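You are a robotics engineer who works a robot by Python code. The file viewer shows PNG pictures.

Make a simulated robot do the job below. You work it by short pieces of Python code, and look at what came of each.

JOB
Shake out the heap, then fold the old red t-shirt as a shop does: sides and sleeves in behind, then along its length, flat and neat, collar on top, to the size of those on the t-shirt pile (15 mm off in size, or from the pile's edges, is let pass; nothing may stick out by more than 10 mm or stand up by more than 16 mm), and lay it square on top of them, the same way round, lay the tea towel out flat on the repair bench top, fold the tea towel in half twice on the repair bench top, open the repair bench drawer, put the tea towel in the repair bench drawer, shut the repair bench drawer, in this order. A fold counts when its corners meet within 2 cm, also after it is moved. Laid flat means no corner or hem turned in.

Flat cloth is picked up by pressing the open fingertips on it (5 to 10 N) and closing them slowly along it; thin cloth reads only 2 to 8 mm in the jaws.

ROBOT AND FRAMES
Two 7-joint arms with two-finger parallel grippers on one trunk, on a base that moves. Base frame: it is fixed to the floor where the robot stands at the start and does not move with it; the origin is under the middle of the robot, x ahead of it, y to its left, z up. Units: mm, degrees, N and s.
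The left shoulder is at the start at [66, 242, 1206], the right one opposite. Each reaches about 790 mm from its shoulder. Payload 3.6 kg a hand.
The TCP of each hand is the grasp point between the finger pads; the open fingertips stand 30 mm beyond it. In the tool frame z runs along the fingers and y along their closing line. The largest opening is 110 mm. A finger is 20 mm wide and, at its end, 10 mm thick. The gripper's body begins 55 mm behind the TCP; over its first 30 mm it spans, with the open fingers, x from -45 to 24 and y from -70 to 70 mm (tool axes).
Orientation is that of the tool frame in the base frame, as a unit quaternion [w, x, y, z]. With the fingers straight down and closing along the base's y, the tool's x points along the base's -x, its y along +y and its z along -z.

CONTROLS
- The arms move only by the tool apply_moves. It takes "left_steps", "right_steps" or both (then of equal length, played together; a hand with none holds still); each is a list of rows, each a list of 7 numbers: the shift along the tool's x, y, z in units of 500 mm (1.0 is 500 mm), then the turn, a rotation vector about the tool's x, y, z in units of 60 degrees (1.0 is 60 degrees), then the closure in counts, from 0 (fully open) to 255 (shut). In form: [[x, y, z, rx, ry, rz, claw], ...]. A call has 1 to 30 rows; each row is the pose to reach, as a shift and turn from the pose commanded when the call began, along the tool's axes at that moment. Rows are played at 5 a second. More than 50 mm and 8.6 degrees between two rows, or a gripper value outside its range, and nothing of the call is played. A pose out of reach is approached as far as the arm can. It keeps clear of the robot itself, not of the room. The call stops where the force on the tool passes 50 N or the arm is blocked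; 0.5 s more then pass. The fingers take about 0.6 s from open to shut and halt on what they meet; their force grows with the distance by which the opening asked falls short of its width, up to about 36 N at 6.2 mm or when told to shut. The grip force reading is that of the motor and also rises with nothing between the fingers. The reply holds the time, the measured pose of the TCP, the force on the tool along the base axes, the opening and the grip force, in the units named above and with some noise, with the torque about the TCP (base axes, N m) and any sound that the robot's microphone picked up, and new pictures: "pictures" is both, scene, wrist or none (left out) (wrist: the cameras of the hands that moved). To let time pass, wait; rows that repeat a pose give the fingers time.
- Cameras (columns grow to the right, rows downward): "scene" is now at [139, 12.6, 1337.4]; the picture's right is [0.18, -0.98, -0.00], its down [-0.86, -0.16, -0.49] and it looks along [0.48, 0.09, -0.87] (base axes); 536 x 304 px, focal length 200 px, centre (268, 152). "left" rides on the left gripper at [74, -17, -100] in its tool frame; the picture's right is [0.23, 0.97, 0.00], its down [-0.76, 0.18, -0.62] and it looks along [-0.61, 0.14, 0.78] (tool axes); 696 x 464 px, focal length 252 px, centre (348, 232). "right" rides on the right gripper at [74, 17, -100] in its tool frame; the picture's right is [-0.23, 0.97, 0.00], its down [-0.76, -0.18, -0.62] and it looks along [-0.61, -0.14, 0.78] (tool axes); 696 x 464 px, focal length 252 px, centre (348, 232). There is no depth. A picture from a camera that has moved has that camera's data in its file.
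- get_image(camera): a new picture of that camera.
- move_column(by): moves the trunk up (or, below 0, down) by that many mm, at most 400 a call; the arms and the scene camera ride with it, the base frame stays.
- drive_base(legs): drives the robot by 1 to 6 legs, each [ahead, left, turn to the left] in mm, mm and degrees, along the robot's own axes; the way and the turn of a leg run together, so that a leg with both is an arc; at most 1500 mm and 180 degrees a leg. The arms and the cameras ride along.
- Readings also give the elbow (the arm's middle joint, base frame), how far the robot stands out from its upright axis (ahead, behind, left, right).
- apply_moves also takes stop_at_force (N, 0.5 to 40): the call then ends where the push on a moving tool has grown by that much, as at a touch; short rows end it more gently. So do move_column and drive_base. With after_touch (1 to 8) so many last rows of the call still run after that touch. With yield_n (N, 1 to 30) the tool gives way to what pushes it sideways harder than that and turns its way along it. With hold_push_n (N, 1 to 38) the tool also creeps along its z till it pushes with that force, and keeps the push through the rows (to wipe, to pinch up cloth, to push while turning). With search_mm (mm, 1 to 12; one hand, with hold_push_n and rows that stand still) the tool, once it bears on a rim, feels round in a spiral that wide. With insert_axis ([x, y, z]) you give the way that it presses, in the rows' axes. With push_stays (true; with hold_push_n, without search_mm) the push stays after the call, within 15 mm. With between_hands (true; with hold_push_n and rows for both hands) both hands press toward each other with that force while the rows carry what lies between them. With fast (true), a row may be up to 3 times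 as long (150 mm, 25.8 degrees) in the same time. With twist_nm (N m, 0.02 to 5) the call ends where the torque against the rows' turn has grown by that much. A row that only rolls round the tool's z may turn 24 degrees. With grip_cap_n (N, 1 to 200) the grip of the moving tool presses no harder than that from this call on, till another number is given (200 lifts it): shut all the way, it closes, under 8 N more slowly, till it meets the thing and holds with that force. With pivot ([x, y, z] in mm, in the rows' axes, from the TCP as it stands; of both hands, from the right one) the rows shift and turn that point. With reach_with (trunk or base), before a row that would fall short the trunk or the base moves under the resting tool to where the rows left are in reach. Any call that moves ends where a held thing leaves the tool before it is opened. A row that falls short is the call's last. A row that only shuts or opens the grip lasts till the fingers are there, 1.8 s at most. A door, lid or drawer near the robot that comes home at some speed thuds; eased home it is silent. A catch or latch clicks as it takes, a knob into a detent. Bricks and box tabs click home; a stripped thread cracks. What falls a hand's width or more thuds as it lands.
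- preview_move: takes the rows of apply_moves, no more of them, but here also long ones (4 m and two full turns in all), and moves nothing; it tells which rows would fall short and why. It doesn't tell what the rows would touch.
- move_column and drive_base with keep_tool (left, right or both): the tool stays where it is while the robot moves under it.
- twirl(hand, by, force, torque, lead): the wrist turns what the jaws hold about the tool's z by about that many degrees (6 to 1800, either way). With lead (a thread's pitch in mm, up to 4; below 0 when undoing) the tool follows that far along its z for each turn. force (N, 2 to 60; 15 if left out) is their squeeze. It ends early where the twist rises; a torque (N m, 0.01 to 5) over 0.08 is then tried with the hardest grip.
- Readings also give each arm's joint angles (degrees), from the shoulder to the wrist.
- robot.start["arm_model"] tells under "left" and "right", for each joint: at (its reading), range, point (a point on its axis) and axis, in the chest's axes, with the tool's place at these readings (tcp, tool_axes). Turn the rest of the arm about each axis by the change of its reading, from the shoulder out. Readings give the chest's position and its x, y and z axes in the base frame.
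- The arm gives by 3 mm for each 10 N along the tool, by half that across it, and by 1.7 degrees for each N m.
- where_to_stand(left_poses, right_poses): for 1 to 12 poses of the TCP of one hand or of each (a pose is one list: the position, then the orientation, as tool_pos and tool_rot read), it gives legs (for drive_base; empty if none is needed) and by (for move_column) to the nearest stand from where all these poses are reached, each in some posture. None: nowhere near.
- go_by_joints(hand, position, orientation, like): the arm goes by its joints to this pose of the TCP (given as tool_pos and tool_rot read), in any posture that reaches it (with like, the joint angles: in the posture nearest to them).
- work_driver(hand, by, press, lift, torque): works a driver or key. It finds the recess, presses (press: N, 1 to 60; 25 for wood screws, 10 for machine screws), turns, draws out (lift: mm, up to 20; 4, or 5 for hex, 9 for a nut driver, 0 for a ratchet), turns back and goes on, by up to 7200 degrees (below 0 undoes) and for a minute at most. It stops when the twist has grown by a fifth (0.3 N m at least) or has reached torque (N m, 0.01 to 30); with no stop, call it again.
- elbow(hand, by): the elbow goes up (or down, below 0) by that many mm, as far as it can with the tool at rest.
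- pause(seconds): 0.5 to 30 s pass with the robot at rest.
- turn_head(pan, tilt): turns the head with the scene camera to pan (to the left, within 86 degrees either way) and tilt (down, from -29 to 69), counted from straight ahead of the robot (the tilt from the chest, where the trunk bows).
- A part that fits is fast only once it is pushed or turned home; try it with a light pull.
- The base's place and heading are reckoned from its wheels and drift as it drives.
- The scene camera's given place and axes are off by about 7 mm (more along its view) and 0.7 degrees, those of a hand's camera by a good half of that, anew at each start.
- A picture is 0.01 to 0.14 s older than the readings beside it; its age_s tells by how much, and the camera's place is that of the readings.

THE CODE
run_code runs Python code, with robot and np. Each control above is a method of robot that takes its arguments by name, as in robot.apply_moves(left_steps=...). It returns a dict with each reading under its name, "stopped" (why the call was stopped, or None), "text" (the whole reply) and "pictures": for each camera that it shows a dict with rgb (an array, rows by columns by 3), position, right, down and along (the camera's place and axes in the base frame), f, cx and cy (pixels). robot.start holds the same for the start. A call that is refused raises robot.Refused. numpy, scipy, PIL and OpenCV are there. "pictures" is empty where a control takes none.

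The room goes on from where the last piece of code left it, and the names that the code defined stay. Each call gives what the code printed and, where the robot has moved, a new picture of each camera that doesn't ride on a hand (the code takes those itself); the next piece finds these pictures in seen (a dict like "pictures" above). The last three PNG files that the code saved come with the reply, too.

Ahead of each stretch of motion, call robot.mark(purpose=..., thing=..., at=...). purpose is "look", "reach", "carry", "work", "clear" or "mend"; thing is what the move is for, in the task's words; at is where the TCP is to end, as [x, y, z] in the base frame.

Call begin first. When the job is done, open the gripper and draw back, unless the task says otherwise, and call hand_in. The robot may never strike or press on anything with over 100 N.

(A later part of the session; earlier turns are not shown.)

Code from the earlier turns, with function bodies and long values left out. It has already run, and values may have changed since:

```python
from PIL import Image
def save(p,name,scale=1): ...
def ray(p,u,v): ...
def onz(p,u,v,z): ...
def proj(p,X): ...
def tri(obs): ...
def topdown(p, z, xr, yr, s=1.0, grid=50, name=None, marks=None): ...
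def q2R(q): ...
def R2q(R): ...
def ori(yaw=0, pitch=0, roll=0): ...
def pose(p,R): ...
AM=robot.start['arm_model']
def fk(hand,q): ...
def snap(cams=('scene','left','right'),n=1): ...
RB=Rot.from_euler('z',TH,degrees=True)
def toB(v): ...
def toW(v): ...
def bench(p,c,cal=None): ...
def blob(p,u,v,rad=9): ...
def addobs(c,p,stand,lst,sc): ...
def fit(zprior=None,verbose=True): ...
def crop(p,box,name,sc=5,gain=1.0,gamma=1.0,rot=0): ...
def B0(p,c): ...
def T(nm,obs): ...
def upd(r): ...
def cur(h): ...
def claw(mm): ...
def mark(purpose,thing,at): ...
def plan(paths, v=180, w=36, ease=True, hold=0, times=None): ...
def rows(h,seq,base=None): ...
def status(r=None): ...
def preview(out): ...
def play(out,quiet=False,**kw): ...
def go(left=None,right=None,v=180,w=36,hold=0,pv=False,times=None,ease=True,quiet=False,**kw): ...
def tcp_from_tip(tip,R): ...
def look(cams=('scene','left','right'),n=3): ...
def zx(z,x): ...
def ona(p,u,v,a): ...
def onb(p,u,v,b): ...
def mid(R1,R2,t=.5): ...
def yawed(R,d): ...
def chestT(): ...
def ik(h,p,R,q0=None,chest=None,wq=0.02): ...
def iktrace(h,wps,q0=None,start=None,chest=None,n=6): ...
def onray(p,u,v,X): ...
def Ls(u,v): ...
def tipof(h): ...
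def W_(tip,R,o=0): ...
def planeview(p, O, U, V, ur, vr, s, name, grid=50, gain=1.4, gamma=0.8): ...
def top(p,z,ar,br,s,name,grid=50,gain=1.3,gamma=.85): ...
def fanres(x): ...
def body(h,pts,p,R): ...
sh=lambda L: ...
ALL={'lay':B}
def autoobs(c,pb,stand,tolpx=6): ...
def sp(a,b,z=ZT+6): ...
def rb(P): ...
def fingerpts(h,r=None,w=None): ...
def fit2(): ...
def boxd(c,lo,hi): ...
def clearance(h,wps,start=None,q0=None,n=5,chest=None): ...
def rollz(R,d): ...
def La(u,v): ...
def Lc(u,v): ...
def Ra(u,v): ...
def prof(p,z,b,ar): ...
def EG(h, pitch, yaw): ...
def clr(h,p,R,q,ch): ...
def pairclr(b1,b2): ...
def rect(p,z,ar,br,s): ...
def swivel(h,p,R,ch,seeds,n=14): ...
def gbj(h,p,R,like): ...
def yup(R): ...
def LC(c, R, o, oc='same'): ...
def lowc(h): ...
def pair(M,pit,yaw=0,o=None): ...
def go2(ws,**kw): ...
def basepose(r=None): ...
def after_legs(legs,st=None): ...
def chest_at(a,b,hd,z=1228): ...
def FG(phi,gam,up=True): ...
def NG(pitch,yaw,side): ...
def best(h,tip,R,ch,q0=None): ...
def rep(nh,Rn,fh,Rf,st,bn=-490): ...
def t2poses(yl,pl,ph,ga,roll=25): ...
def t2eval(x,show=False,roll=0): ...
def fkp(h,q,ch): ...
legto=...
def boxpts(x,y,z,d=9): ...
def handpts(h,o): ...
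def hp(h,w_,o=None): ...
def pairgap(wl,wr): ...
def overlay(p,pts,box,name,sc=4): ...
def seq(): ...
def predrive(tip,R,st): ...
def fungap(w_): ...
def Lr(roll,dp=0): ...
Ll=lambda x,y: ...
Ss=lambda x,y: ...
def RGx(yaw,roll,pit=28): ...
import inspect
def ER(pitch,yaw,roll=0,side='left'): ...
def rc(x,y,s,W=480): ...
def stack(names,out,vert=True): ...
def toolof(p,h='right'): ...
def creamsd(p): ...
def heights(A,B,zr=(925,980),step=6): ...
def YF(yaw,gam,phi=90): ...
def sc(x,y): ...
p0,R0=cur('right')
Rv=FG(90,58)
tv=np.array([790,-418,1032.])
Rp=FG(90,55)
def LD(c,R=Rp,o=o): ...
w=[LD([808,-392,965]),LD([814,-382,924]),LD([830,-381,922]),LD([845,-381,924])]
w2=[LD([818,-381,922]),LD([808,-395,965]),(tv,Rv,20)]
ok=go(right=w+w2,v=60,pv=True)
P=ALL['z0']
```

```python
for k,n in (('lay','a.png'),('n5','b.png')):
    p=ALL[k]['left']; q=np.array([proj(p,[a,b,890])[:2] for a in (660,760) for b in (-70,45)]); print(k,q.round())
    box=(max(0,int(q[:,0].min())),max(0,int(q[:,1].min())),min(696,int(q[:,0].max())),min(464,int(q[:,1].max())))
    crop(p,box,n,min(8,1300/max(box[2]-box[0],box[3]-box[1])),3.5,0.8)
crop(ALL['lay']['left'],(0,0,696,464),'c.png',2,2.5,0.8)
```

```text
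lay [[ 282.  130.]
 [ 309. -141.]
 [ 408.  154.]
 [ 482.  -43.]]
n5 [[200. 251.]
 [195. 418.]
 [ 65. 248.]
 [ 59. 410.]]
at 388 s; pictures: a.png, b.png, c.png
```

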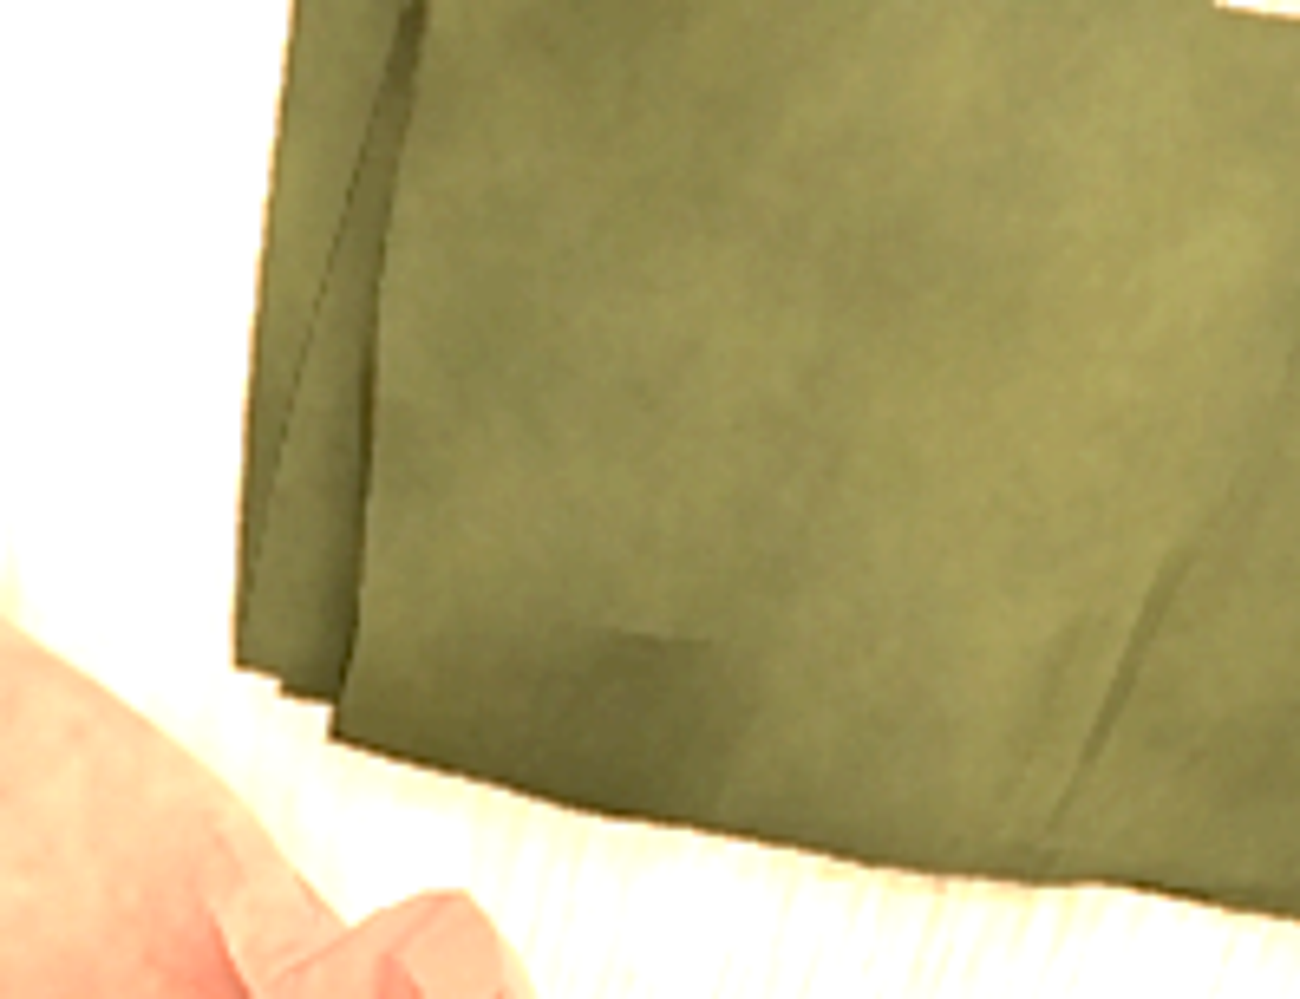

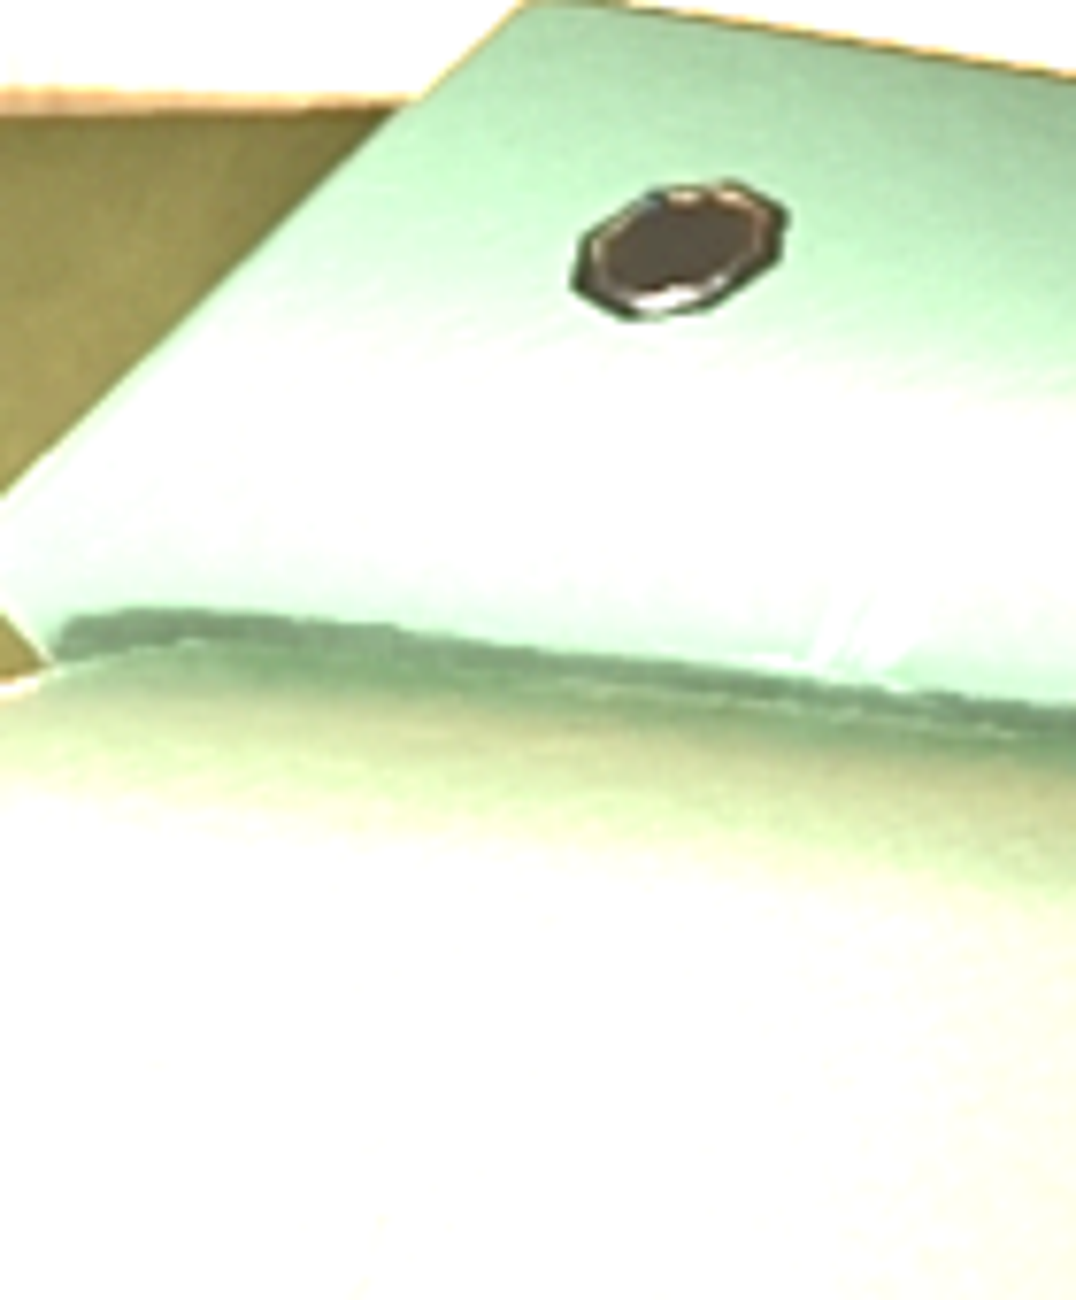

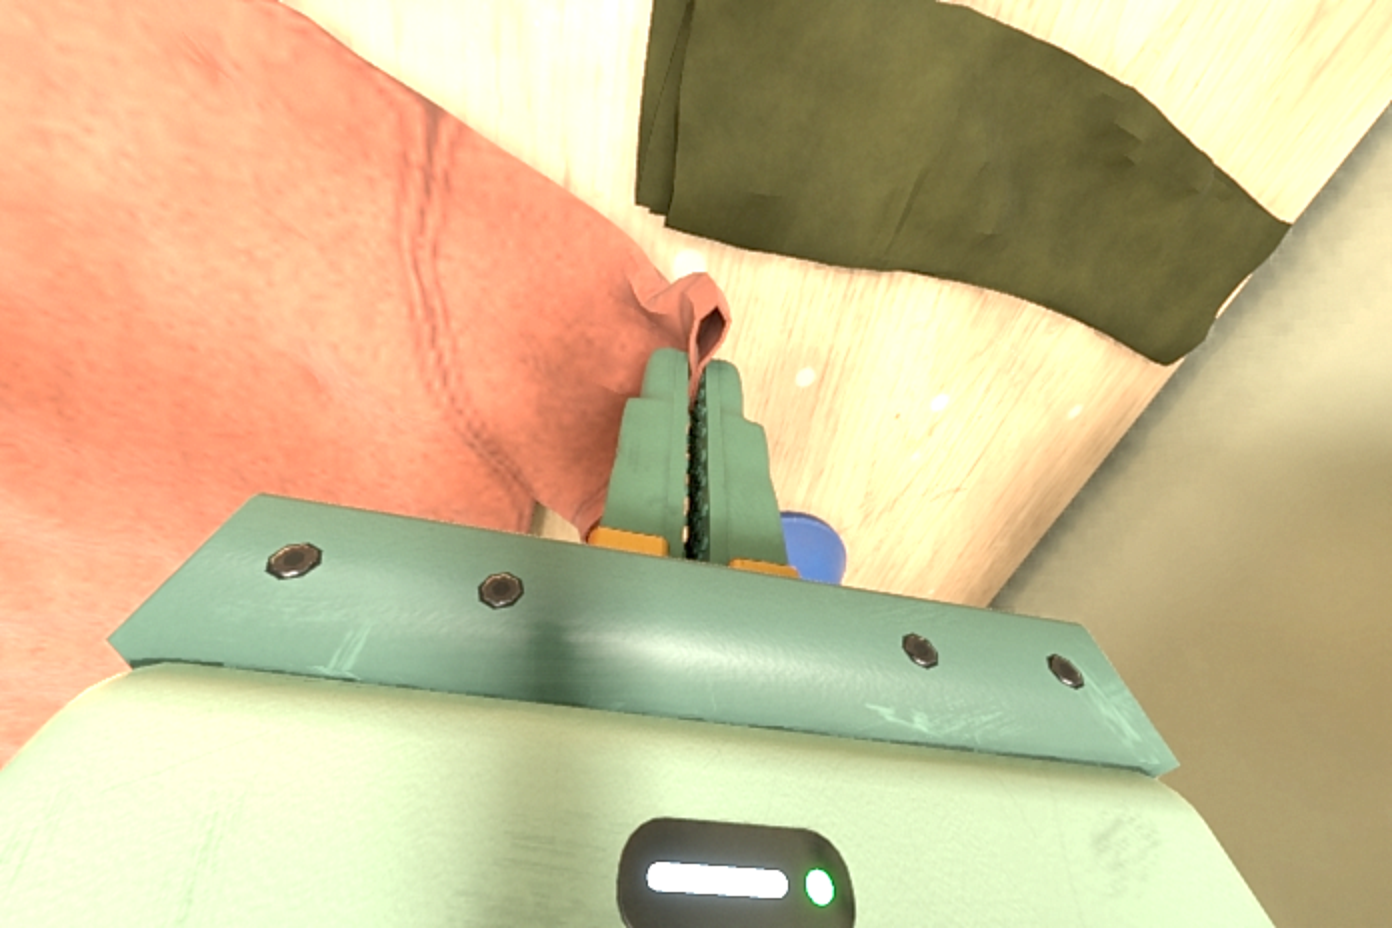

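```python
def views(X,maxd=700):
    out=[]
    for k,v in ALL.items():
        if not isinstance(v,dict): continue
        for h in ('left','right'):
            if h in v:
                try:
                    p=v[h]; dd=np.dot(np.array(X)-p['position'],p['along'])
                    if dd<=20: continue
                    u=proj(p,X)
                    if 5<u[0]<690 and 5<u[1]<459 and dd<maxd:
                        c=p['rgb'][int(u[1])-1:int(u[1])+2,int(u[0])-1:int(u[0])+2].reshape(-1,3).mean(0)
                        out.append((round(dd),k,h,np.round(p['position']).tolist(),np.round(u).tolist(),c.round().tolist()))
                except Exception as e: pass
    return sorted(out)
for X in ([695,10,890],[695,-35,890],[985,-30,890]):
    print(X)
    for o_ in views(X):
        if o_[5][0]<75 and o_[5][2]<45: print(o_)
```

```text
7.0, 1155.0], [90.0, 339.0], [27.0, 25.0, 10.0])
(331, 't0', 'right', [491.0, -400.0, 1120.0], [109.0, 125.0], [23.0, 22.0, 10.0])
(331, 't1', 'right', [492.0, -400.0, 1120.0], [110.0, 126.0], [20.0, 19.0, 7.0])
(332, 'z0', 'right', [800.0, -438.0, 1156.0], [92.0, 338.0], [26.0, 24.0, 10.0])
(340, 'x8', 'right', [825.0, -441.0, 1155.0], [95.0, 337.0], [24.0, 22.0, 9.0])
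(346, 'y3', 'right', [922.0, -449.0, 1148.0], [108.0, 411.0], [43.0, 51.0, 36.0])
(348, 'p8', 'right', [836.0, -445.0, 1186.0], [109.0, 386.0], [25.0, 23.0, 9.0])
(351, 't3', 'right', [504.0, -338.0, 1132.0], [202.0, 126.0], [19.0, 18.0, 6.0])
(358, 'x9', 'right', [924.0, -452.0, 1155.0], [115.0, 400.0], [38.0, 45.0, 30.0])
(361, 'y2', 'right', [925.0, -453.0, 1153.0], [116.0, 398.0], [37.0, 43.0, 28.0])
(388, 'g4', 'left', [377.0, -366.0, 1036.0], [504.0, 331.0], [30.0, 36.0, 27.0])
(388, 'n1', 'left', [249.0, 88.0, 784.0], [526.0, 229.0], [46.0, 33.0, 14.0])
(393, 'g3', 'left', [376.0, -237.0, 1099.0], [437.0, 304.0], [24.0, 30.0, 20.0])
(415, 'g5', 'left', [382.0, -212.0, 1139.0], [419.0, 276.0], [40.0, 37.0, 21.0])
(416, 'h0', 'right', [571.0, -426.0, 1045.0], [323.0, 311.0], [18.0, 22.0, 12.0])
(434, 'n5', 'right', [482.0, -480.0, 992.0], [270.0, 358.0], [17.0, 22.0, 13.0])
(435, 'n8', 'right', [509.0, -476.0, 1105.0], [179.0, 218.0], [28.0, 23.0, 8.0])
(436, 'n7', 'right', [509.0, -476.0, 1105.0], [179.0, 218.0], [25.0, 22.0, 8.0])
(437, 'm2', 'right', [531.0, -435.0, 979.0], [371.0, 260.0], [23.0, 26.0, 13.0])
(437, 'n6', 'right', [471.0, -481.0, 993.0], [264.0, 357.0], [15.0, 20.0, 12.0])
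(438, 't4', 'right', [643.0, -345.0, 1233.0], [259.0, 246.0], [25.0, 22.0, 8.0])
(440, 'm1', 'right', [541.0, -443.0, 979.0], [377.0, 260.0], [63.0, 52.0, 34.0])
(453, 'f1', 'right', [513.0, -457.0, 993.0], [332.0, 300.0], [25.0, 28.0, 17.0])
(456, 'lay', 'right', [606.0, -478.0, 988.0], [351.0, 276.0], [24.0, 24.0, 10.0])
(456, 'lay2', 'right', [606.0, -478.0, 988.0], [351.0, 276.0], [26.0, 26.0, 12.0])
(476, 'm3', 'right', [446.0, -443.0, 971.0], [332.0, 276.0], [16.0, 20.0, 9.0])
(493, 'h6', 'right', [473.0, -463.0, 1115.0], [442.0, 274.0], [22.0, 27.0, 17.0])
(497, 'h1', 'right', [386.0, -469.0, 1079.0], [239.0, 314.0], [21.0, 25.0, 15.0])
(542, 'h7', 'right', [284.0, -387.0, 924.0], [347.0, 225.0], [11.0, 3.0, 2.0])
(545, 'm5', 'right', [441.0, -500.0, 1026.0], [340.0, 253.0], [50.0, 40.0, 25.0])
(561, 'f1b', 'right', [355.0, -485.0, 1047.0], [280.0, 263.0], [23.0, 29.0, 15.0])
(574, 'h5', 'right', [284.0, -434.0, 923.0], [351.0, 240.0], [28.0, 27.0, 15.0])
(629, 'h2', 'right', [208.0, -437.0, 972.0], [310.0, 236.0], [15.0, 21.0, 10.0])
[985, -30, 890]
(253, 'y1', 'right', [943.0, -405.0, 1085.0], [8.0, 246.0], [22.0, 21.0, 10.0])
(262, 'lay', 'left', [646.0, -26.0, 1073.0], [607.0, 150.0], [35.0, 32.0, 16.0])
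(263, 'y0', 'right', [931.0, -406.0, 1090.0], [23.0, 216.0], [24.0, 23.0, 11.0])
(265, 'lay2', 'left', [650.0, -37.0, 1056.0], [573.0, 121.0], [34.0, 31.0, 16.0])
(294, 'x9', 'left', [628.0, 38.0, 1142.0], [557.0, 42.0], [33.0, 30.0, 15.0])
(294, 'y2', 'left', [628.0, 38.0, 1142.0], [557.0, 42.0], [31.0, 29.0, 14.0])
(295, 'y0', 'left', [627.0, 38.0, 1142.0], [557.0, 42.0], [34.0, 31.0, 16.0])
(295, 'y1', 'left', [627.0, 38.0, 1142.0], [557.0, 42.0], [35.0, 32.0, 16.0])
(295, 'y3', 'left', [628.0, 38.0, 1142.0], [557.0, 42.0], [36.0, 33.0, 16.0])
(301, 'y9', 'right', [800.0, -437.0, 1155.0], [15.0, 114.0], [25.0, 24.0, 11.0])
(302, 'y3', 'right', [922.0, -449.0, 1148.0], [21.0, 204.0], [25.0, 24.0, 11.0])
(303, 'z0', 'right', [800.0, -438.0, 1156.0], [17.0, 114.0], [25.0, 24.0, 11.0])
(306, 'x9', 'right', [924.0, -452.0, 1155.0], [24.0, 200.0], [24.0, 23.0, 11.0])
(308, 'y2', 'right', [925.0, -453.0, 1153.0], [25.0, 199.0], [25.0, 24.0, 11.0])
(335, 'p7', 'left', [529.0, 48.0, 1141.0], [598.0, 59.0], [33.0, 31.0, 15.0])
(336, 'p1', 'left', [529.0, 48.0, 1142.0], [598.0, 58.0], [35.0, 31.0, 14.0])
(336, 'p2', 'left', [529.0, 48.0, 1142.0], [598.0, 59.0], [31.0, 29.0, 14.0])
(336, 'p3', 'left', [529.0, 48.0, 1142.0], [598.0, 59.0], [34.0, 32.0, 16.0])
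(336, 'p4', 'left', [529.0, 48.0, 1142.0], [598.0, 59.0], [36.0, 33.0, 17.0])
(336, 'p5', 'left', [529.0, 48.0, 1142.0], [598.0, 59.0], [34.0, 31.0, 15.0])
(336, 'p6', 'left', [529.0, 48.0, 1142.0], [598.0, 59.0], [36.0, 33.0, 16.0])
(336, 'p8', 'left', [529.0, 48.0, 1142.0], [598.0, 59.0], [35.0, 32.0, 15.0])
(336, 'p9', 'left', [529.0, 48.0, 1142.0], [598.0, 59.0], [34.0, 32.0, 16.0])
(336, 'q0', 'left', [529.0, 48.0, 1142.0], [598.0, 59.0], [34.0, 32.0, 16.0])
(336, 'x0', 'left', [529.0, 48.0, 1142.0], [598.0, 59.0], [32.0, 30.0, 15.0])
(336, 'x1', 'left', [529.0, 48.0, 1142.0], [598.0, 59.0], [33.0, 30.0, 15.0])
(336, 'x2', 'left', [529.0, 48.0, 1142.0], [598.0, 59.0], [35.0, 33.0, 16.0])
(336, 'x6', 'left', [529.0, 48.0, 1142.0], [598.0, 59.0], [34.0, 31.0, 15.0])
(336, 'x7', 'left', [529.0, 48.0, 1142.0], [598.0, 59.0], [34.0, 32.0, 15.0])
(336, 'x8', 'left', [529.0, 48.0, 1142.0], [598.0, 59.0], [34.0, 31.0, 15.0])
(341, 't8', 'right', [947.0, -537.0, 1077.0], [41.0, 276.0], [22.0, 22.0, 10.0])
(342, 'y5', 'left', [517.0, 50.0, 1142.0], [601.0, 62.0], [34.0, 32.0, 16.0])
(342, 'y8', 'left', [517.0, 50.0, 1142.0], [601.0, 62.0], [34.0, 31.0, 16.0])
(342, 'y9', 'left', [517.0, 50.0, 1142.0], [601.0, 62.0], [33.0, 31.0, 15.0])
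(342, 'z0', 'left', [517.0, 50.0, 1142.0], [601.0, 62.0], [31.0, 29.0, 14.0])
(343, 'y4', 'left', [517.0, 50.0, 1142.0], [601.0, 62.0], [32.0, 30.0, 15.0])
(360, 'p8', 'right', [836.0, -445.0, 1186.0], [79.0, 182.0], [25.0, 24.0, 11.0])
(361, 't7', 'right', [945.0, -543.0, 1082.0], [62.0, 273.0], [21.0, 20.0, 9.0])
(378, 'f1', 'left', [411.0, -26.0, 1017.0], [628.0, 125.0], [48.0, 44.0, 29.0])
(400, 'p0', 'right', [836.0, -458.0, 1173.0], [131.0, 184.0], [26.0, 25.0, 11.0])
(400, 't6', 'right', [945.0, -512.0, 1135.0], [120.0, 267.0], [24.0, 23.0, 10.0])
(419, 'f1b', 'left', [271.0, 29.0, 1065.0], [644.0, 19.0], [55.0, 52.0, 36.0])
(439, 'n5', 'right', [482.0, -480.0, 992.0], [120.0, 426.0], [50.0, 50.0, 32.0])
(442, 'n6', 'right', [471.0, -481.0, 993.0], [116.0, 425.0], [47.0, 47.0, 29.0])
(462, 'h0', 'right', [571.0, -426.0, 1045.0], [172.0, 334.0], [18.0, 22.0, 13.0])
(471, 't5', 'right', [924.0, -425.0, 1233.0], [223.0, 253.0], [26.0, 25.0, 12.0])
(474, 'n8', 'left', [438.0, -54.0, 1104.0], [201.0, 343.0], [14.0, 20.0, 10.0])
(476, 't4', 'right', [643.0, -345.0, 1233.0], [241.0, 95.0], [28.0, 27.0, 13.0])
(496, 'g1', 'left', [381.0, -19.0, 1006.0], [281.0, 404.0], [51.0, 60.0, 44.0])
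(497, 'n3', 'left', [291.0, -11.0, 747.0], [604.0, 248.0], [73.0, 60.0, 35.0])
(499, 'n2', 'left', [291.0, -8.0, 747.0], [602.0, 247.0], [71.0, 59.0, 34.0])
(519, 'g2', 'left', [381.0, -30.0, 1037.0], [291.0, 388.0], [45.0, 53.0, 37.0])
(535, 'g0', 'left', [375.0, -8.0, 1032.0], [289.0, 374.0], [43.0, 51.0, 34.0])
(542, 'h1', 'right', [386.0, -469.0, 1079.0], [118.0, 333.0], [25.0, 24.0, 11.0])
(551, 'n1', 'left', [249.0, 88.0, 784.0], [582.0, 220.0], [46.0, 35.0, 14.0])
(564, 'm1', 'right', [541.0, -443.0, 979.0], [260.0, 293.0], [46.0, 28.0, 5.0])
(572, 'f1', 'right', [513.0, -457.0, 993.0], [221.0, 264.0], [25.0, 23.0, 11.0])
(591, 'g4', 'left', [377.0, -366.0, 1036.0], [424.0, 381.0], [40.0, 43.0, 25.0])
(596, 'g3', 'left', [376.0, -237.0, 1099.0], [381.0, 363.0], [13.0, 17.0, 10.0])
(601, 'm3', 'right', [446.0, -443.0, 971.0], [232.0, 302.0], [26.0, 24.0, 12.0])
(620, 'g5', 'left', [382.0, -212.0, 1139.0], [370.0, 341.0], [17.0, 21.0, 13.0])
(661, 'n2', 'right', [340.0, -482.0, 939.0], [189.0, 192.0], [57.0, 47.0, 30.0])
(665, 'n3', 'right', [340.0, -483.0, 940.0], [193.0, 185.0], [69.0, 57.0, 40.0])
(670, 'm4', 'right', [441.0, -500.0, 1026.0], [248.0, 281.0], [24.0, 20.0, 7.0])
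(670, 'm5', 'right', [441.0, -500.0, 1026.0], [248.0, 281.0], [23.0, 19.0, 6.0])
(677, 'f1b', 'right', [355.0, -485.0, 1047.0], [195.0, 239.0], [20.0, 19.0, 7.0])
(691, 'n1', 'right', [294.0, -488.0, 952.0], [185.0, 188.0], [55.0, 46.0, 29.0])
at 388 s; pictures: none, as the robot has not moved
```

```python
def zoom(k,h,pts,size=620,gain=4.5,rot=None):
    p=ALL[k][h]; q=np.array([proj(p,X)[:2] for X in pts])
    box=(max(0,int(q[:,0].min())),max(0,int(q[:,1].min())),min(696,int(q[:,0].max())+1),min(464,int(q[:,1].max())+1))
    a=np.clip(p['rgb'].astype(float)/255*gain,0,1)**0.9
    im=Image.fromarray((a*255).astype(np.uint8)).crop(box); s=size/max(im.size)
    im=im.resize((int(im.width*s),int(im.height*s)),Image.BICUBIC)
    c=np.mean(pts,0); up=np.array(proj(p,c+[0,0,10])[:2])-np.array(proj(p,c)[:2])
    im=im.rotate(np.degrees(np.arctan2(up[0],-up[1])),expand=True,resample=Image.BICUBIC) if rot is None else im
    return im
def sheet(ims,name,cols=2):
    W=max(i.width for i in ims);H=max(i.height for i in ims);rows=(len(ims)+cols-1)//cols
    S=Image.new('RGB',(W*cols,H*rows))
    for n,i in enumerate(ims): S.paste(i,((n%cols)*W,(n//cols)*H))
    S.save(name)
near=[[a,b,z] for a in (670,730) for b in (-60,40) for z in (880,910)]
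far=[[a,b,z] for a in (930,1015) for b in (-70,30) for z in (880,910)]
print([o_[:5] for o_ in views([695,10,890],300) if o_[5][0]<75 and o_[5][2]<45])
sheet([zoom('f1','left',near),zoom('f1b','left',near),zoom('t3','right',near),zoom('y1','right',far)],'a.png')
```

```text
[(195, 'g3', 'right', [661.0, -246.0, 1113.0], [21.0, 82.0]), (204, 'f1', 'left', [411.0, -26.0, 1017.0], [578.0, 48.0]), (257, 't2', 'right', [493.0, -357.0, 1040.0], [16.0, 102.0]), (284, 'g5', 'right', [633.0, -430.0, 1144.0], [10.0, 68.0]), (294, 'n4', 'left', [293.0, -14.0, 747.0], [604.0, 307.0]), (296, 'n3', 'left', [291.0, -11.0, 747.0], [602.0, 305.0]), (298, 'n2', 'left', [291.0, -8.0, 747.0], [599.0, 303.0])]
at 388 s; pictures: a.png
```

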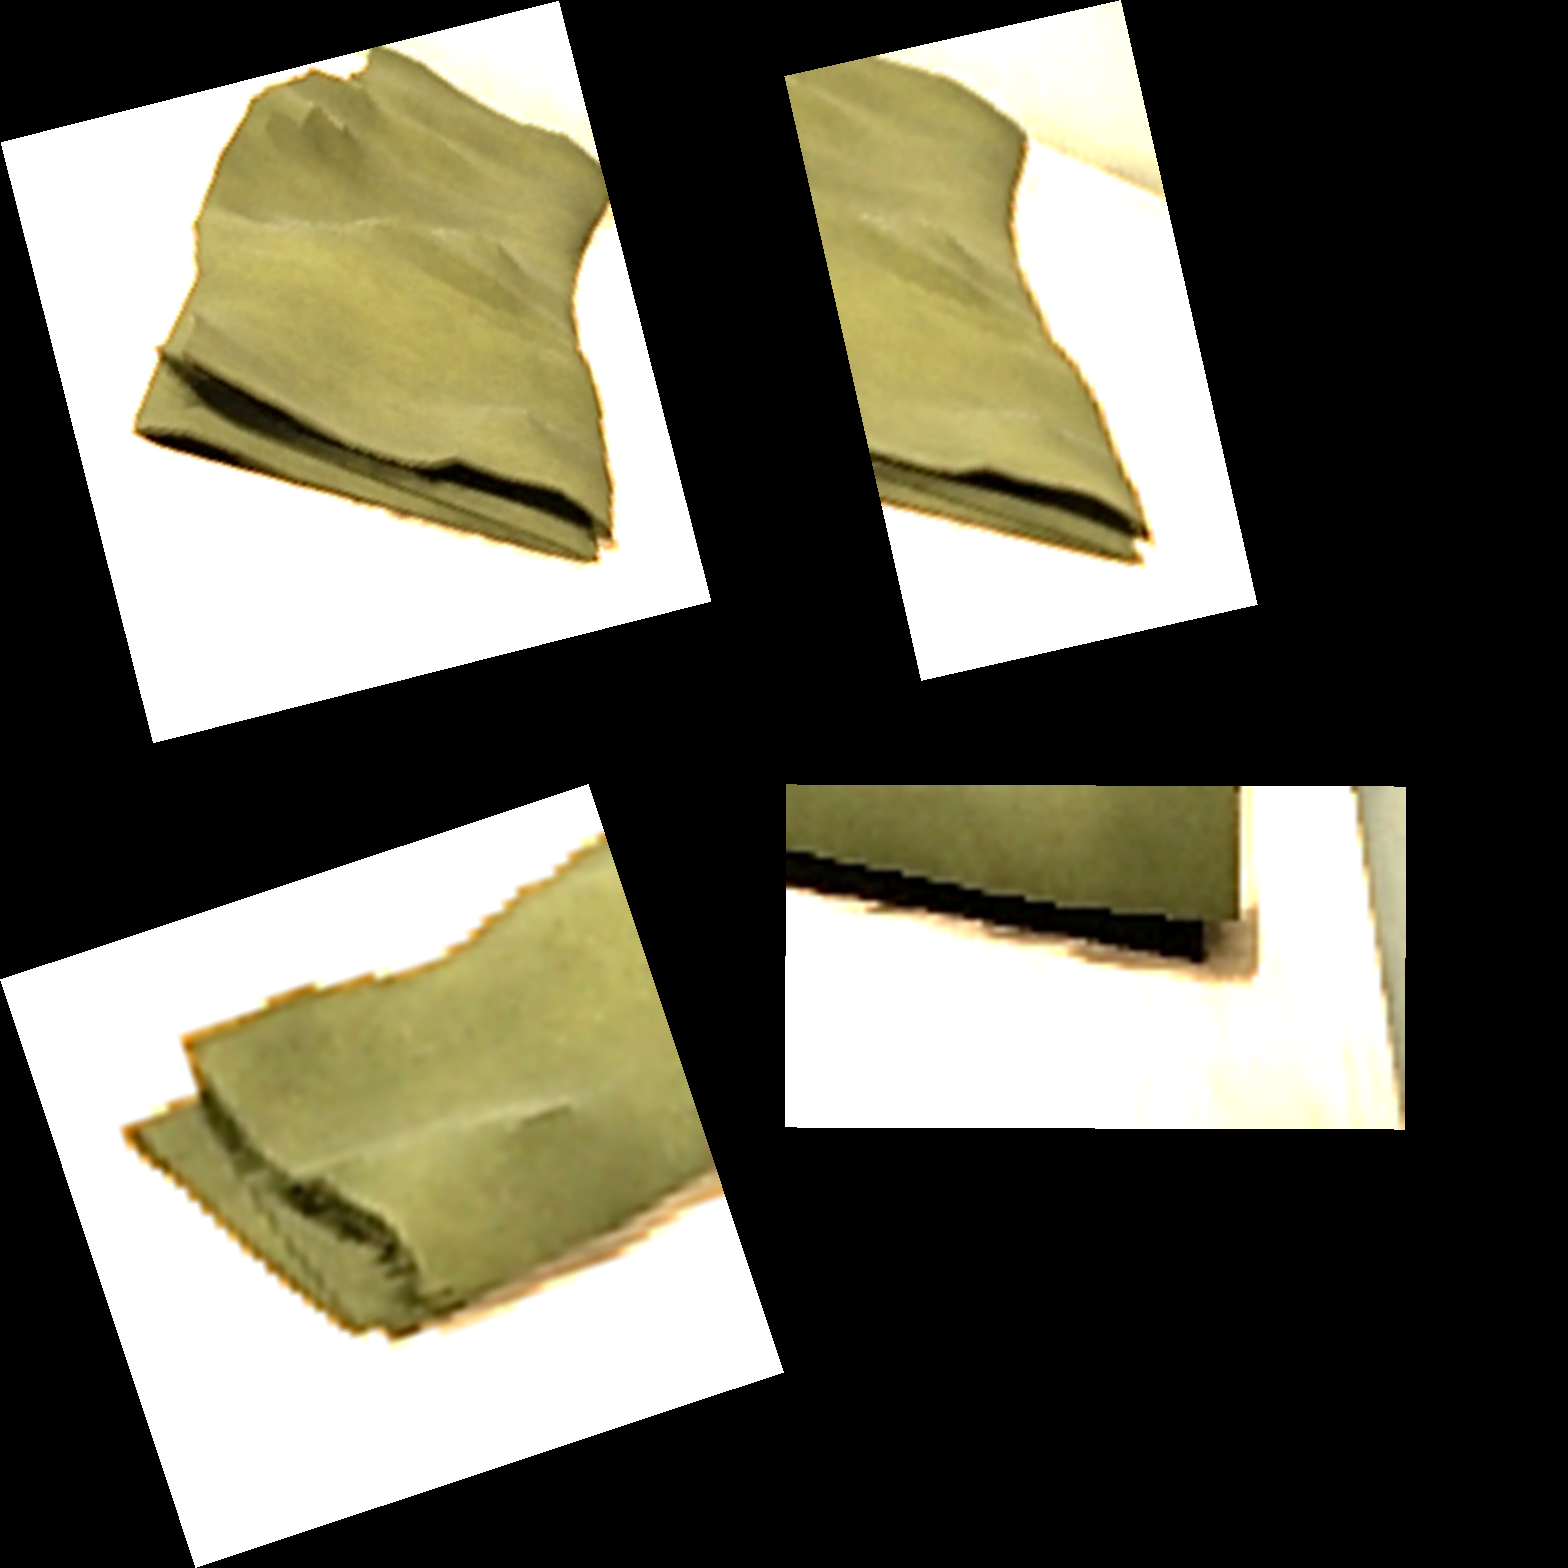

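```python
P=ALL['z0']
top(P['scene'],883,(380,1030),(-620,320),1.5,'a.png',grid=50,gain=1.6)
```

```text
at 388 s; pictures: a.png
```

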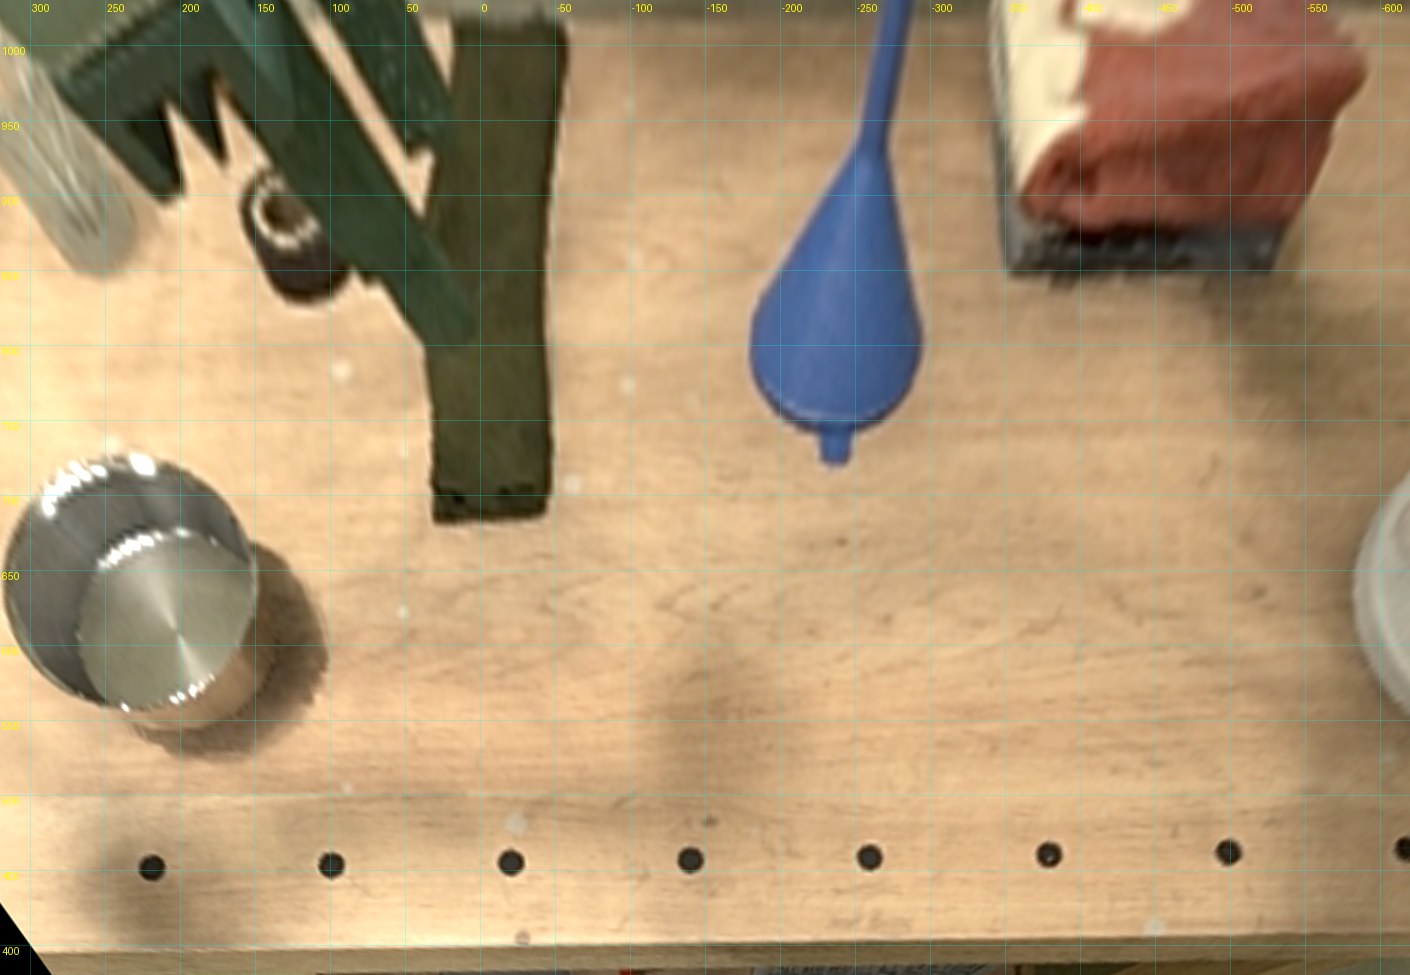

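```python
def TP(tip,z,x,o=0): return W_(tip,zx(z,x),o)
KL={'A':TP([705,-42,885],[0.1,0.15,-1],[-1,0,0]),'B':TP([430,-30,905],[0.1,0.05,-1],[-1,0.3,0]),'D':TP([740,130,1205],[0.75,-0.1,-0.65],[0,1,0]),'E':TP([425,105,890],[0.3,-0.15,-0.93],[0,1,0]),'F':TP([705,100,883],[0.12,0,-1],[0,1,0])}
KR={'C':TP([715,-45,885],[0.15,0.2,-1],[1,0,0]),'D':TP([740,-175,1205],[0.75,0.1,-0.65],[0,-1,0]),'E':TP([425,-195,890],[0.3,0.15,-0.93],[0,-1,0]),'F':TP([705,-185,883],[0.12,0,-1],[0,-1,0])}
for a0,z0 in ((20,1130),(60,1130),(60,1200),(100,1200)):
    ch=chest_at(a0,-45,0,z0); print('stand',a0,z0)
    for h,K in (('left',KL),('right',KR)):
        q=None
        for k,w_ in K.items():
            q,e,pts=ik(h,w_[0],w_[1],q,ch); print('  ',h,k,q.round(),round(e,1),'elb',pts[3].round(),'wr',pts[5].round())
print(AM['left']['range'],AM['right']['range'])
def pose7(w_):
    qq=(RB*w_[1]).as_quat(); return [*map(float,toW(w_[0])),float(qq[3]),*map(float,qq[:3])]
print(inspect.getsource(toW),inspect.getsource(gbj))
```

```text
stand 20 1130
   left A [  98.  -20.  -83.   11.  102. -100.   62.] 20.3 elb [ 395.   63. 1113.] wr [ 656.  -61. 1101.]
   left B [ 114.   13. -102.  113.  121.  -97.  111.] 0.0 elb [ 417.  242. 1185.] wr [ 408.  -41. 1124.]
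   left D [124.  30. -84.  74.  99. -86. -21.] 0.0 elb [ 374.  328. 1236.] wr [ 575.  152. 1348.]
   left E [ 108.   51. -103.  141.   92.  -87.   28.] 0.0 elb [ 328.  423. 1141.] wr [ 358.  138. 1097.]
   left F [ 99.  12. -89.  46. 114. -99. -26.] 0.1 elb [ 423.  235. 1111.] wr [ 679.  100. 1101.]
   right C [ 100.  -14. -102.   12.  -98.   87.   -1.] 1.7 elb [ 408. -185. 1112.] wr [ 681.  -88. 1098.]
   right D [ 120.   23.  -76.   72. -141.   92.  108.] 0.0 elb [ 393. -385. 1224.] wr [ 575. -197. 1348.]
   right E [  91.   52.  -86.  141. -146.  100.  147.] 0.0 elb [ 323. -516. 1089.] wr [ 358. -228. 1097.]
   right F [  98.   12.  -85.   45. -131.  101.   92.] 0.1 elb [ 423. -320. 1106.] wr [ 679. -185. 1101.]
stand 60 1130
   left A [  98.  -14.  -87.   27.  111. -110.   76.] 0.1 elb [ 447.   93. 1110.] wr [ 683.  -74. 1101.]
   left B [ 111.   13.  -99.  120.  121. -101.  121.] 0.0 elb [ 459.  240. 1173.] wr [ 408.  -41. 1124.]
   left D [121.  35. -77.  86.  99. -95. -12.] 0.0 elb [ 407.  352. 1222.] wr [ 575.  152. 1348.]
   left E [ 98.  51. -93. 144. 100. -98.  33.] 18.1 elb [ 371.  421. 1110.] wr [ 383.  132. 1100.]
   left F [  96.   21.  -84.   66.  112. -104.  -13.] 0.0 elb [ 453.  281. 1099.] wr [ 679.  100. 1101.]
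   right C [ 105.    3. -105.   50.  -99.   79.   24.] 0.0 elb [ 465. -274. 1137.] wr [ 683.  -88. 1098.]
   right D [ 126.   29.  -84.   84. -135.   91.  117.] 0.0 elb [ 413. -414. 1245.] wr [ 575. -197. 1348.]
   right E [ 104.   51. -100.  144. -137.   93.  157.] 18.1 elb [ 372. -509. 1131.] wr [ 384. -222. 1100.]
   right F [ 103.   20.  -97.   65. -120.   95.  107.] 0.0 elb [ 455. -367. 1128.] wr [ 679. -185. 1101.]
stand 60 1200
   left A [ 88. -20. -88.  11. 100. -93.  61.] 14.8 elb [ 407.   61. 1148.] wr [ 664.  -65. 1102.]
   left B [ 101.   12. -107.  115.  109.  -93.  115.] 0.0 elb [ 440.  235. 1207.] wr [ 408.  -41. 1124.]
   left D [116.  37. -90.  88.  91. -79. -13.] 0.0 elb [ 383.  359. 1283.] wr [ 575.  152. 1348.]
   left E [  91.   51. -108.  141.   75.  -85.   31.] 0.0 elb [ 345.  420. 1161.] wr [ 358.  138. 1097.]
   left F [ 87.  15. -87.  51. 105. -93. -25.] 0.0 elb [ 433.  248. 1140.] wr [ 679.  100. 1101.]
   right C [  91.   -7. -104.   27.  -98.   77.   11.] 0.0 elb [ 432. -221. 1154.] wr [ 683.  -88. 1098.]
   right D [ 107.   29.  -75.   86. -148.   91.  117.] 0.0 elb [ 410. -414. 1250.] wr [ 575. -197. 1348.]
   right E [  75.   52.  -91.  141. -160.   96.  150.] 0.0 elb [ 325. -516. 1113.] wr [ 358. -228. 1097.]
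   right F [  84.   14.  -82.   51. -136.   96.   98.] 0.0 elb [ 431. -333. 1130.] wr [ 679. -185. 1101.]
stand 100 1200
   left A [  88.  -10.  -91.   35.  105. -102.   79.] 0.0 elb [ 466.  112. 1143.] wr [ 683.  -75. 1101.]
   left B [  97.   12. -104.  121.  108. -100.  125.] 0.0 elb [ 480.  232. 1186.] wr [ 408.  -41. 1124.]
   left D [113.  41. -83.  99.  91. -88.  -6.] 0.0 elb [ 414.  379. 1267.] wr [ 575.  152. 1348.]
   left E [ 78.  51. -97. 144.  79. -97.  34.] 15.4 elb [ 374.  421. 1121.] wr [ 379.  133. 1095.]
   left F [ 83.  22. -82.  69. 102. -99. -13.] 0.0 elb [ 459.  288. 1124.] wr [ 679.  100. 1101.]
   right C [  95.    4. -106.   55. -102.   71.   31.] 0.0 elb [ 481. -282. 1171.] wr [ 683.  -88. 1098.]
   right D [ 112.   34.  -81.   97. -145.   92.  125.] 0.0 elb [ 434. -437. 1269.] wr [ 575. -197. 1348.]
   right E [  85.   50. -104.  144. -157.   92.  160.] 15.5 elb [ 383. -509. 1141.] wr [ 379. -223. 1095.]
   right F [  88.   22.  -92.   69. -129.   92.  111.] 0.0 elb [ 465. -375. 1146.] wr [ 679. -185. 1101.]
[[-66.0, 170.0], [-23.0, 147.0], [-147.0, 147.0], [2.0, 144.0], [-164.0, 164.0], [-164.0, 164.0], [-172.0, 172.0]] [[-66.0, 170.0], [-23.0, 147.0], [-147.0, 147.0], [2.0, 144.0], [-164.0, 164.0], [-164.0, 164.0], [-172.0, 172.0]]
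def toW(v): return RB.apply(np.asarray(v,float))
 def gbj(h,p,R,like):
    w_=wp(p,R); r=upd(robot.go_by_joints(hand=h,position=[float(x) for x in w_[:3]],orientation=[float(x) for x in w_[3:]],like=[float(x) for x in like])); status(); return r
at 388 s; pictures: none, as the robot has not moved
```

```python
wr=[(np.array([690,-395,1085.]),zx([0.3,0.1,-1],[1,0,0]),40)]
clearance('right',wr,n=5)
ok=go(right=wr,v=160,pv=True)
if 'every row is in reach' in ok['text']:
    mark('clear','old red t-shirt',wr[0][0])
    go(right=wr,v=160,quiet=True)
    mark('reach','tea towel',[560,80,1081])
    r=robot.drive_base(legs=legto(62,-45,0)); upd(r); status(); print(basepose())
    P=look(); ALL['u0']=P
    top(P['scene'],883,(380,1030),(-400,300),1.8,'a.png',grid=50,gain=2.0)
```

```text
right [ 690. -395. 1085.] q [ 133.   28. -108.   63.  -98.   97.   -1.] err 0.0 elb [ 371. -519. 1214.] fan/funnel/bench/other [ 90. 133. 184. 141.]
rows 4
PREVIEW every row is in reach
left [ 562.4   81.4 1081.1] z [ 0.38 -0.27 -0.89] x [ 0.02  0.96 -0.28] F [-0.3  0.7  0.4] w 33.5 g 0.1 elb [ 417.  384. 1126.] q [ 111.   41.  -65.  116.  127. -114.   25.]
right [ 729.  -250.1 1084.5] z [ 0.28  0.12 -0.95] x [0.96 0.06 0.29] F [ 0.4 -0.2  0.4] w 40.0 g 0.1 elb [ 424. -406. 1215.] q [ 133.   28. -107.   63.  -99.   97.   -1.]
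stopped: None clock 391.2 chest [ 148.  -44. 1090.] []
(np.float64(60.48341879764216), np.float64(-43.16394387158137), -0.20000000000000018)
at 391 s; pictures: scene, a.png
```

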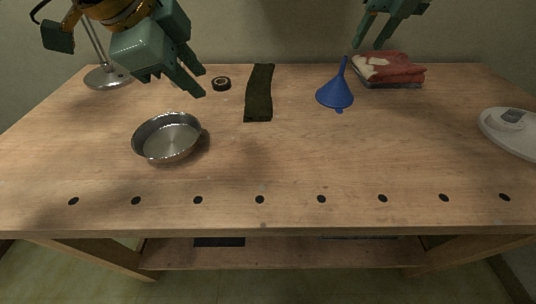

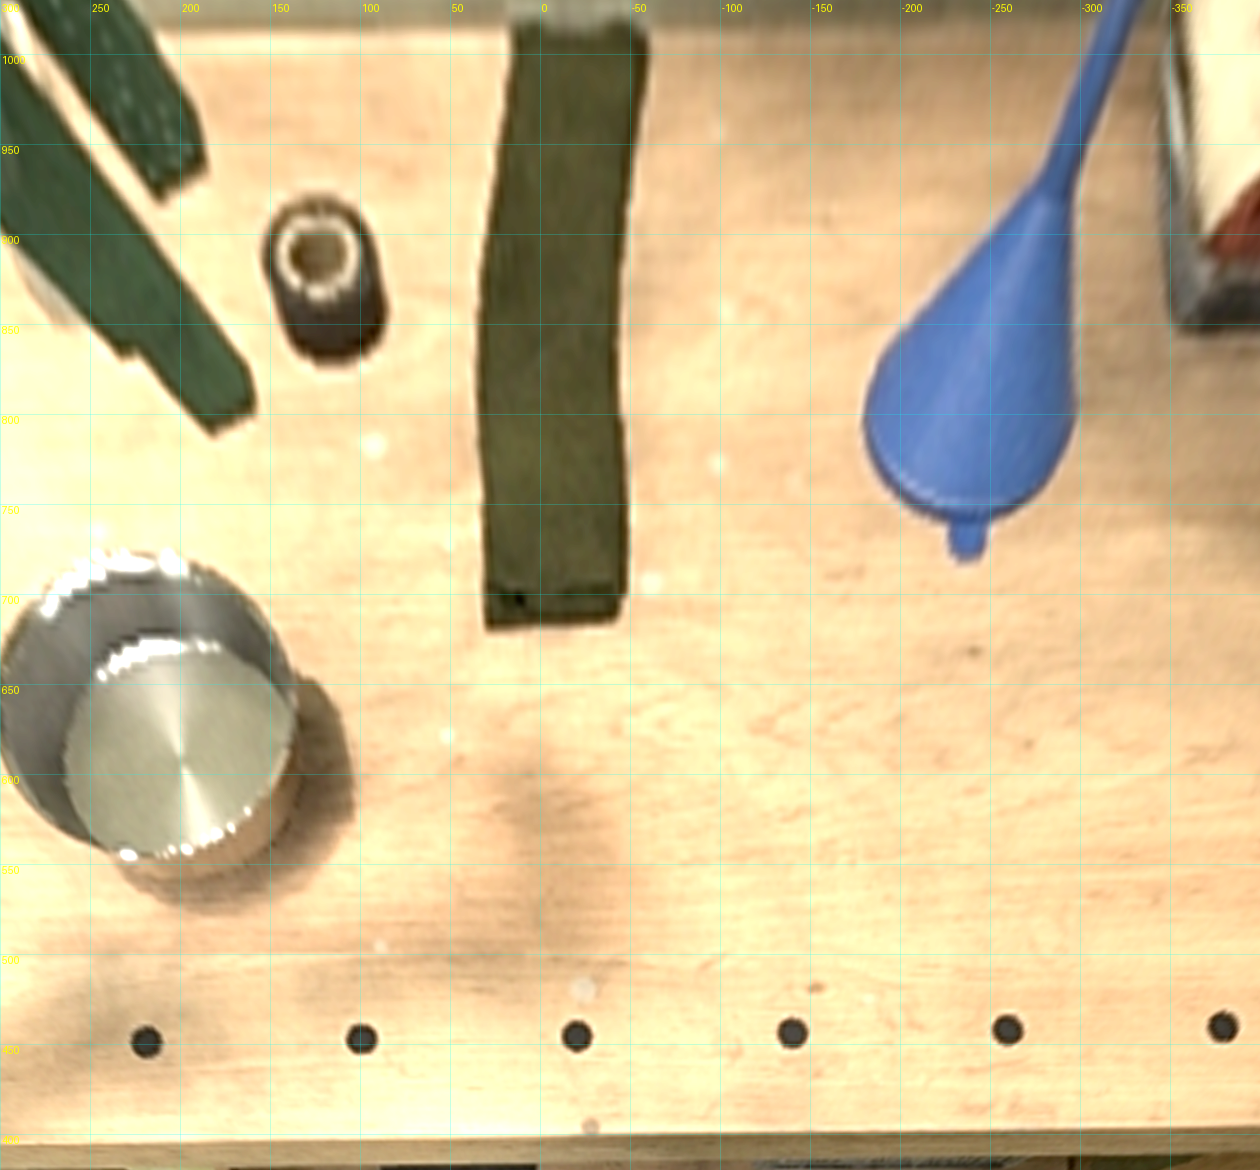

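```python
KL['E']=TP([425,105,890],[0.15,0,-1],[0,1,0]); KR['E']=TP([425,-195,890],[0.15,0,-1],[0,-1,0])
for h,K in (('left',KL),('right',KR)):
    clearance(h,list(K.values()),n=4)
Ra=zx([0.12,0.12,-1],[-1,0,0])
p0,R0=cur('left')
wl=[(np.array([625,15,1040.]),mid(R0,Ra,0.6),45),W_([690,-40,935],Ra,50)]
clearance('left',wl,n=4)
go(left=wl+[KL['A'],KL['B']],v=160,pv=True)
print(pairgap(wl[-1],(*cur('right'),40)))
```

```text
left [702. -46. 915.] q [ 107.   -8.  -92.   40.  121. -114.   86.] err 0.0 elb [ 471.  123. 1097.] fan/funnel/bench/other [464. 102.  69. 103.]
left [427. -31. 935.] q [ 118.   13.  -94.  122.  129. -105.  125.] err 0.0 elb [ 469.  240. 1158.] fan/funnel/bench/other [466. 142.  76. 107.]
left [ 717.  133. 1225.] q [ 115.   29.  -55.   84.   99. -116.   -9.] err 0.0 elb [ 444.  326. 1157.] fan/funnel/bench/other [515. 326. 152. 114.]
left [421. 105. 920.] q [ 107.   44.  -87.  143.  124. -114.   47.] err 0.0 elb [ 412.  394. 1097.] fan/funnel/bench/other [662. 386.  84.  46.]
left [701. 100. 913.] q [  99.   23.  -77.   72.  115. -115.   -5.] err 0.0 elb [ 465.  292. 1062.] fan/funnel/bench/other [645. 259.  72.   4.]
right [711. -51. 914.] q [ 112.    6. -103.   58.  -99.   83.   27.] err 0.0 elb [ 477. -289. 1122.] fan/funnel/bench/other [179.  59.  62.  57.]
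right [ 717. -178. 1225.] q [ 138.   28.  -92.   81. -124.   89.  117.] err 0.0 elb [ 405. -408. 1246.] fan/funnel/bench/other [169.  98. 123. 110.]
right [ 421. -195.  920.] q [ 120.   44. -100.  143. -122.  100.  158.] err 0.0 elb [ 402. -482. 1145.] fan/funnel/bench/other [117. 177.  84. 197.]
right [ 701. -185.  913.] q [ 114.   22. -104.   71. -112.   94.  109.] err 0.0 elb [ 463. -376. 1128.] fan/funnel/bench/other [118.  32.  72. 148.]
left [ 625.   15. 1040.] q [ 121.   20.  -87.   91.  127. -115.   74.] err 0.0 elb [ 458.  275. 1173.] fan/funnel/bench/other [522. 262. 188. 126.]
left [686. -44. 965.] q [ 115.   -3.  -96.   51.  130. -114.   91.] err 0.0 elb [ 473.  151. 1138.] fan/funnel/bench/other [469. 133. 121. 128.]
rows 29
PREVIEW every row is in reach
75.2
at 391 s; pictures: scene
```

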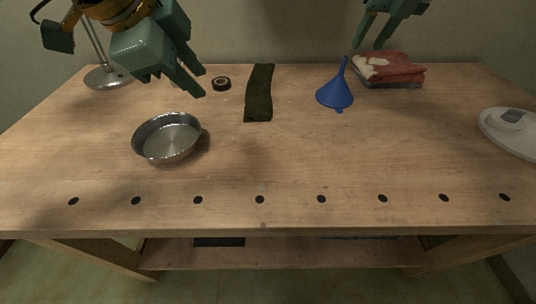

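```python
wl=[(np.array([610,15,1030.]),mid(R0,Ra,0.6),45),W_([672,-38,925],Ra,50)]
mark('reach','tea towel',wl[-1][0])
go(left=wl,v=170,w=42,hold=1)
P=look(); ALL['u1']=P
crop(P['left'],(170,40,560,300),'a.png',4,3.5,0.85)
top(P['left'],888,(660,780),(-90,50),8,'b.png',grid=10,gain=3.5)
```

```text
left [668.3 -40.9 954. ] z [ 0.11  0.12 -0.99] x [-0.99  0.02 -0.11] F [-0.1  1.1  0.3] w 50.5 g 0.0 elb [ 474.  169. 1142.] q [ 116.    0.  -98.   60.  131. -111.   95.]
right [ 728.8 -249.7 1084.8] z [ 0.28  0.11 -0.95] x [0.96 0.07 0.29] F [0.3 0.3 0.3] w 40.0 g 0.0 elb [ 425. -406. 1214.] q [ 133.   28. -107.   64.  -99.   97.   -1.]
stopped: None clock 394.0 chest [ 148.  -44. 1089.] []
at 394 s; pictures: scene, a.png, b.png
```

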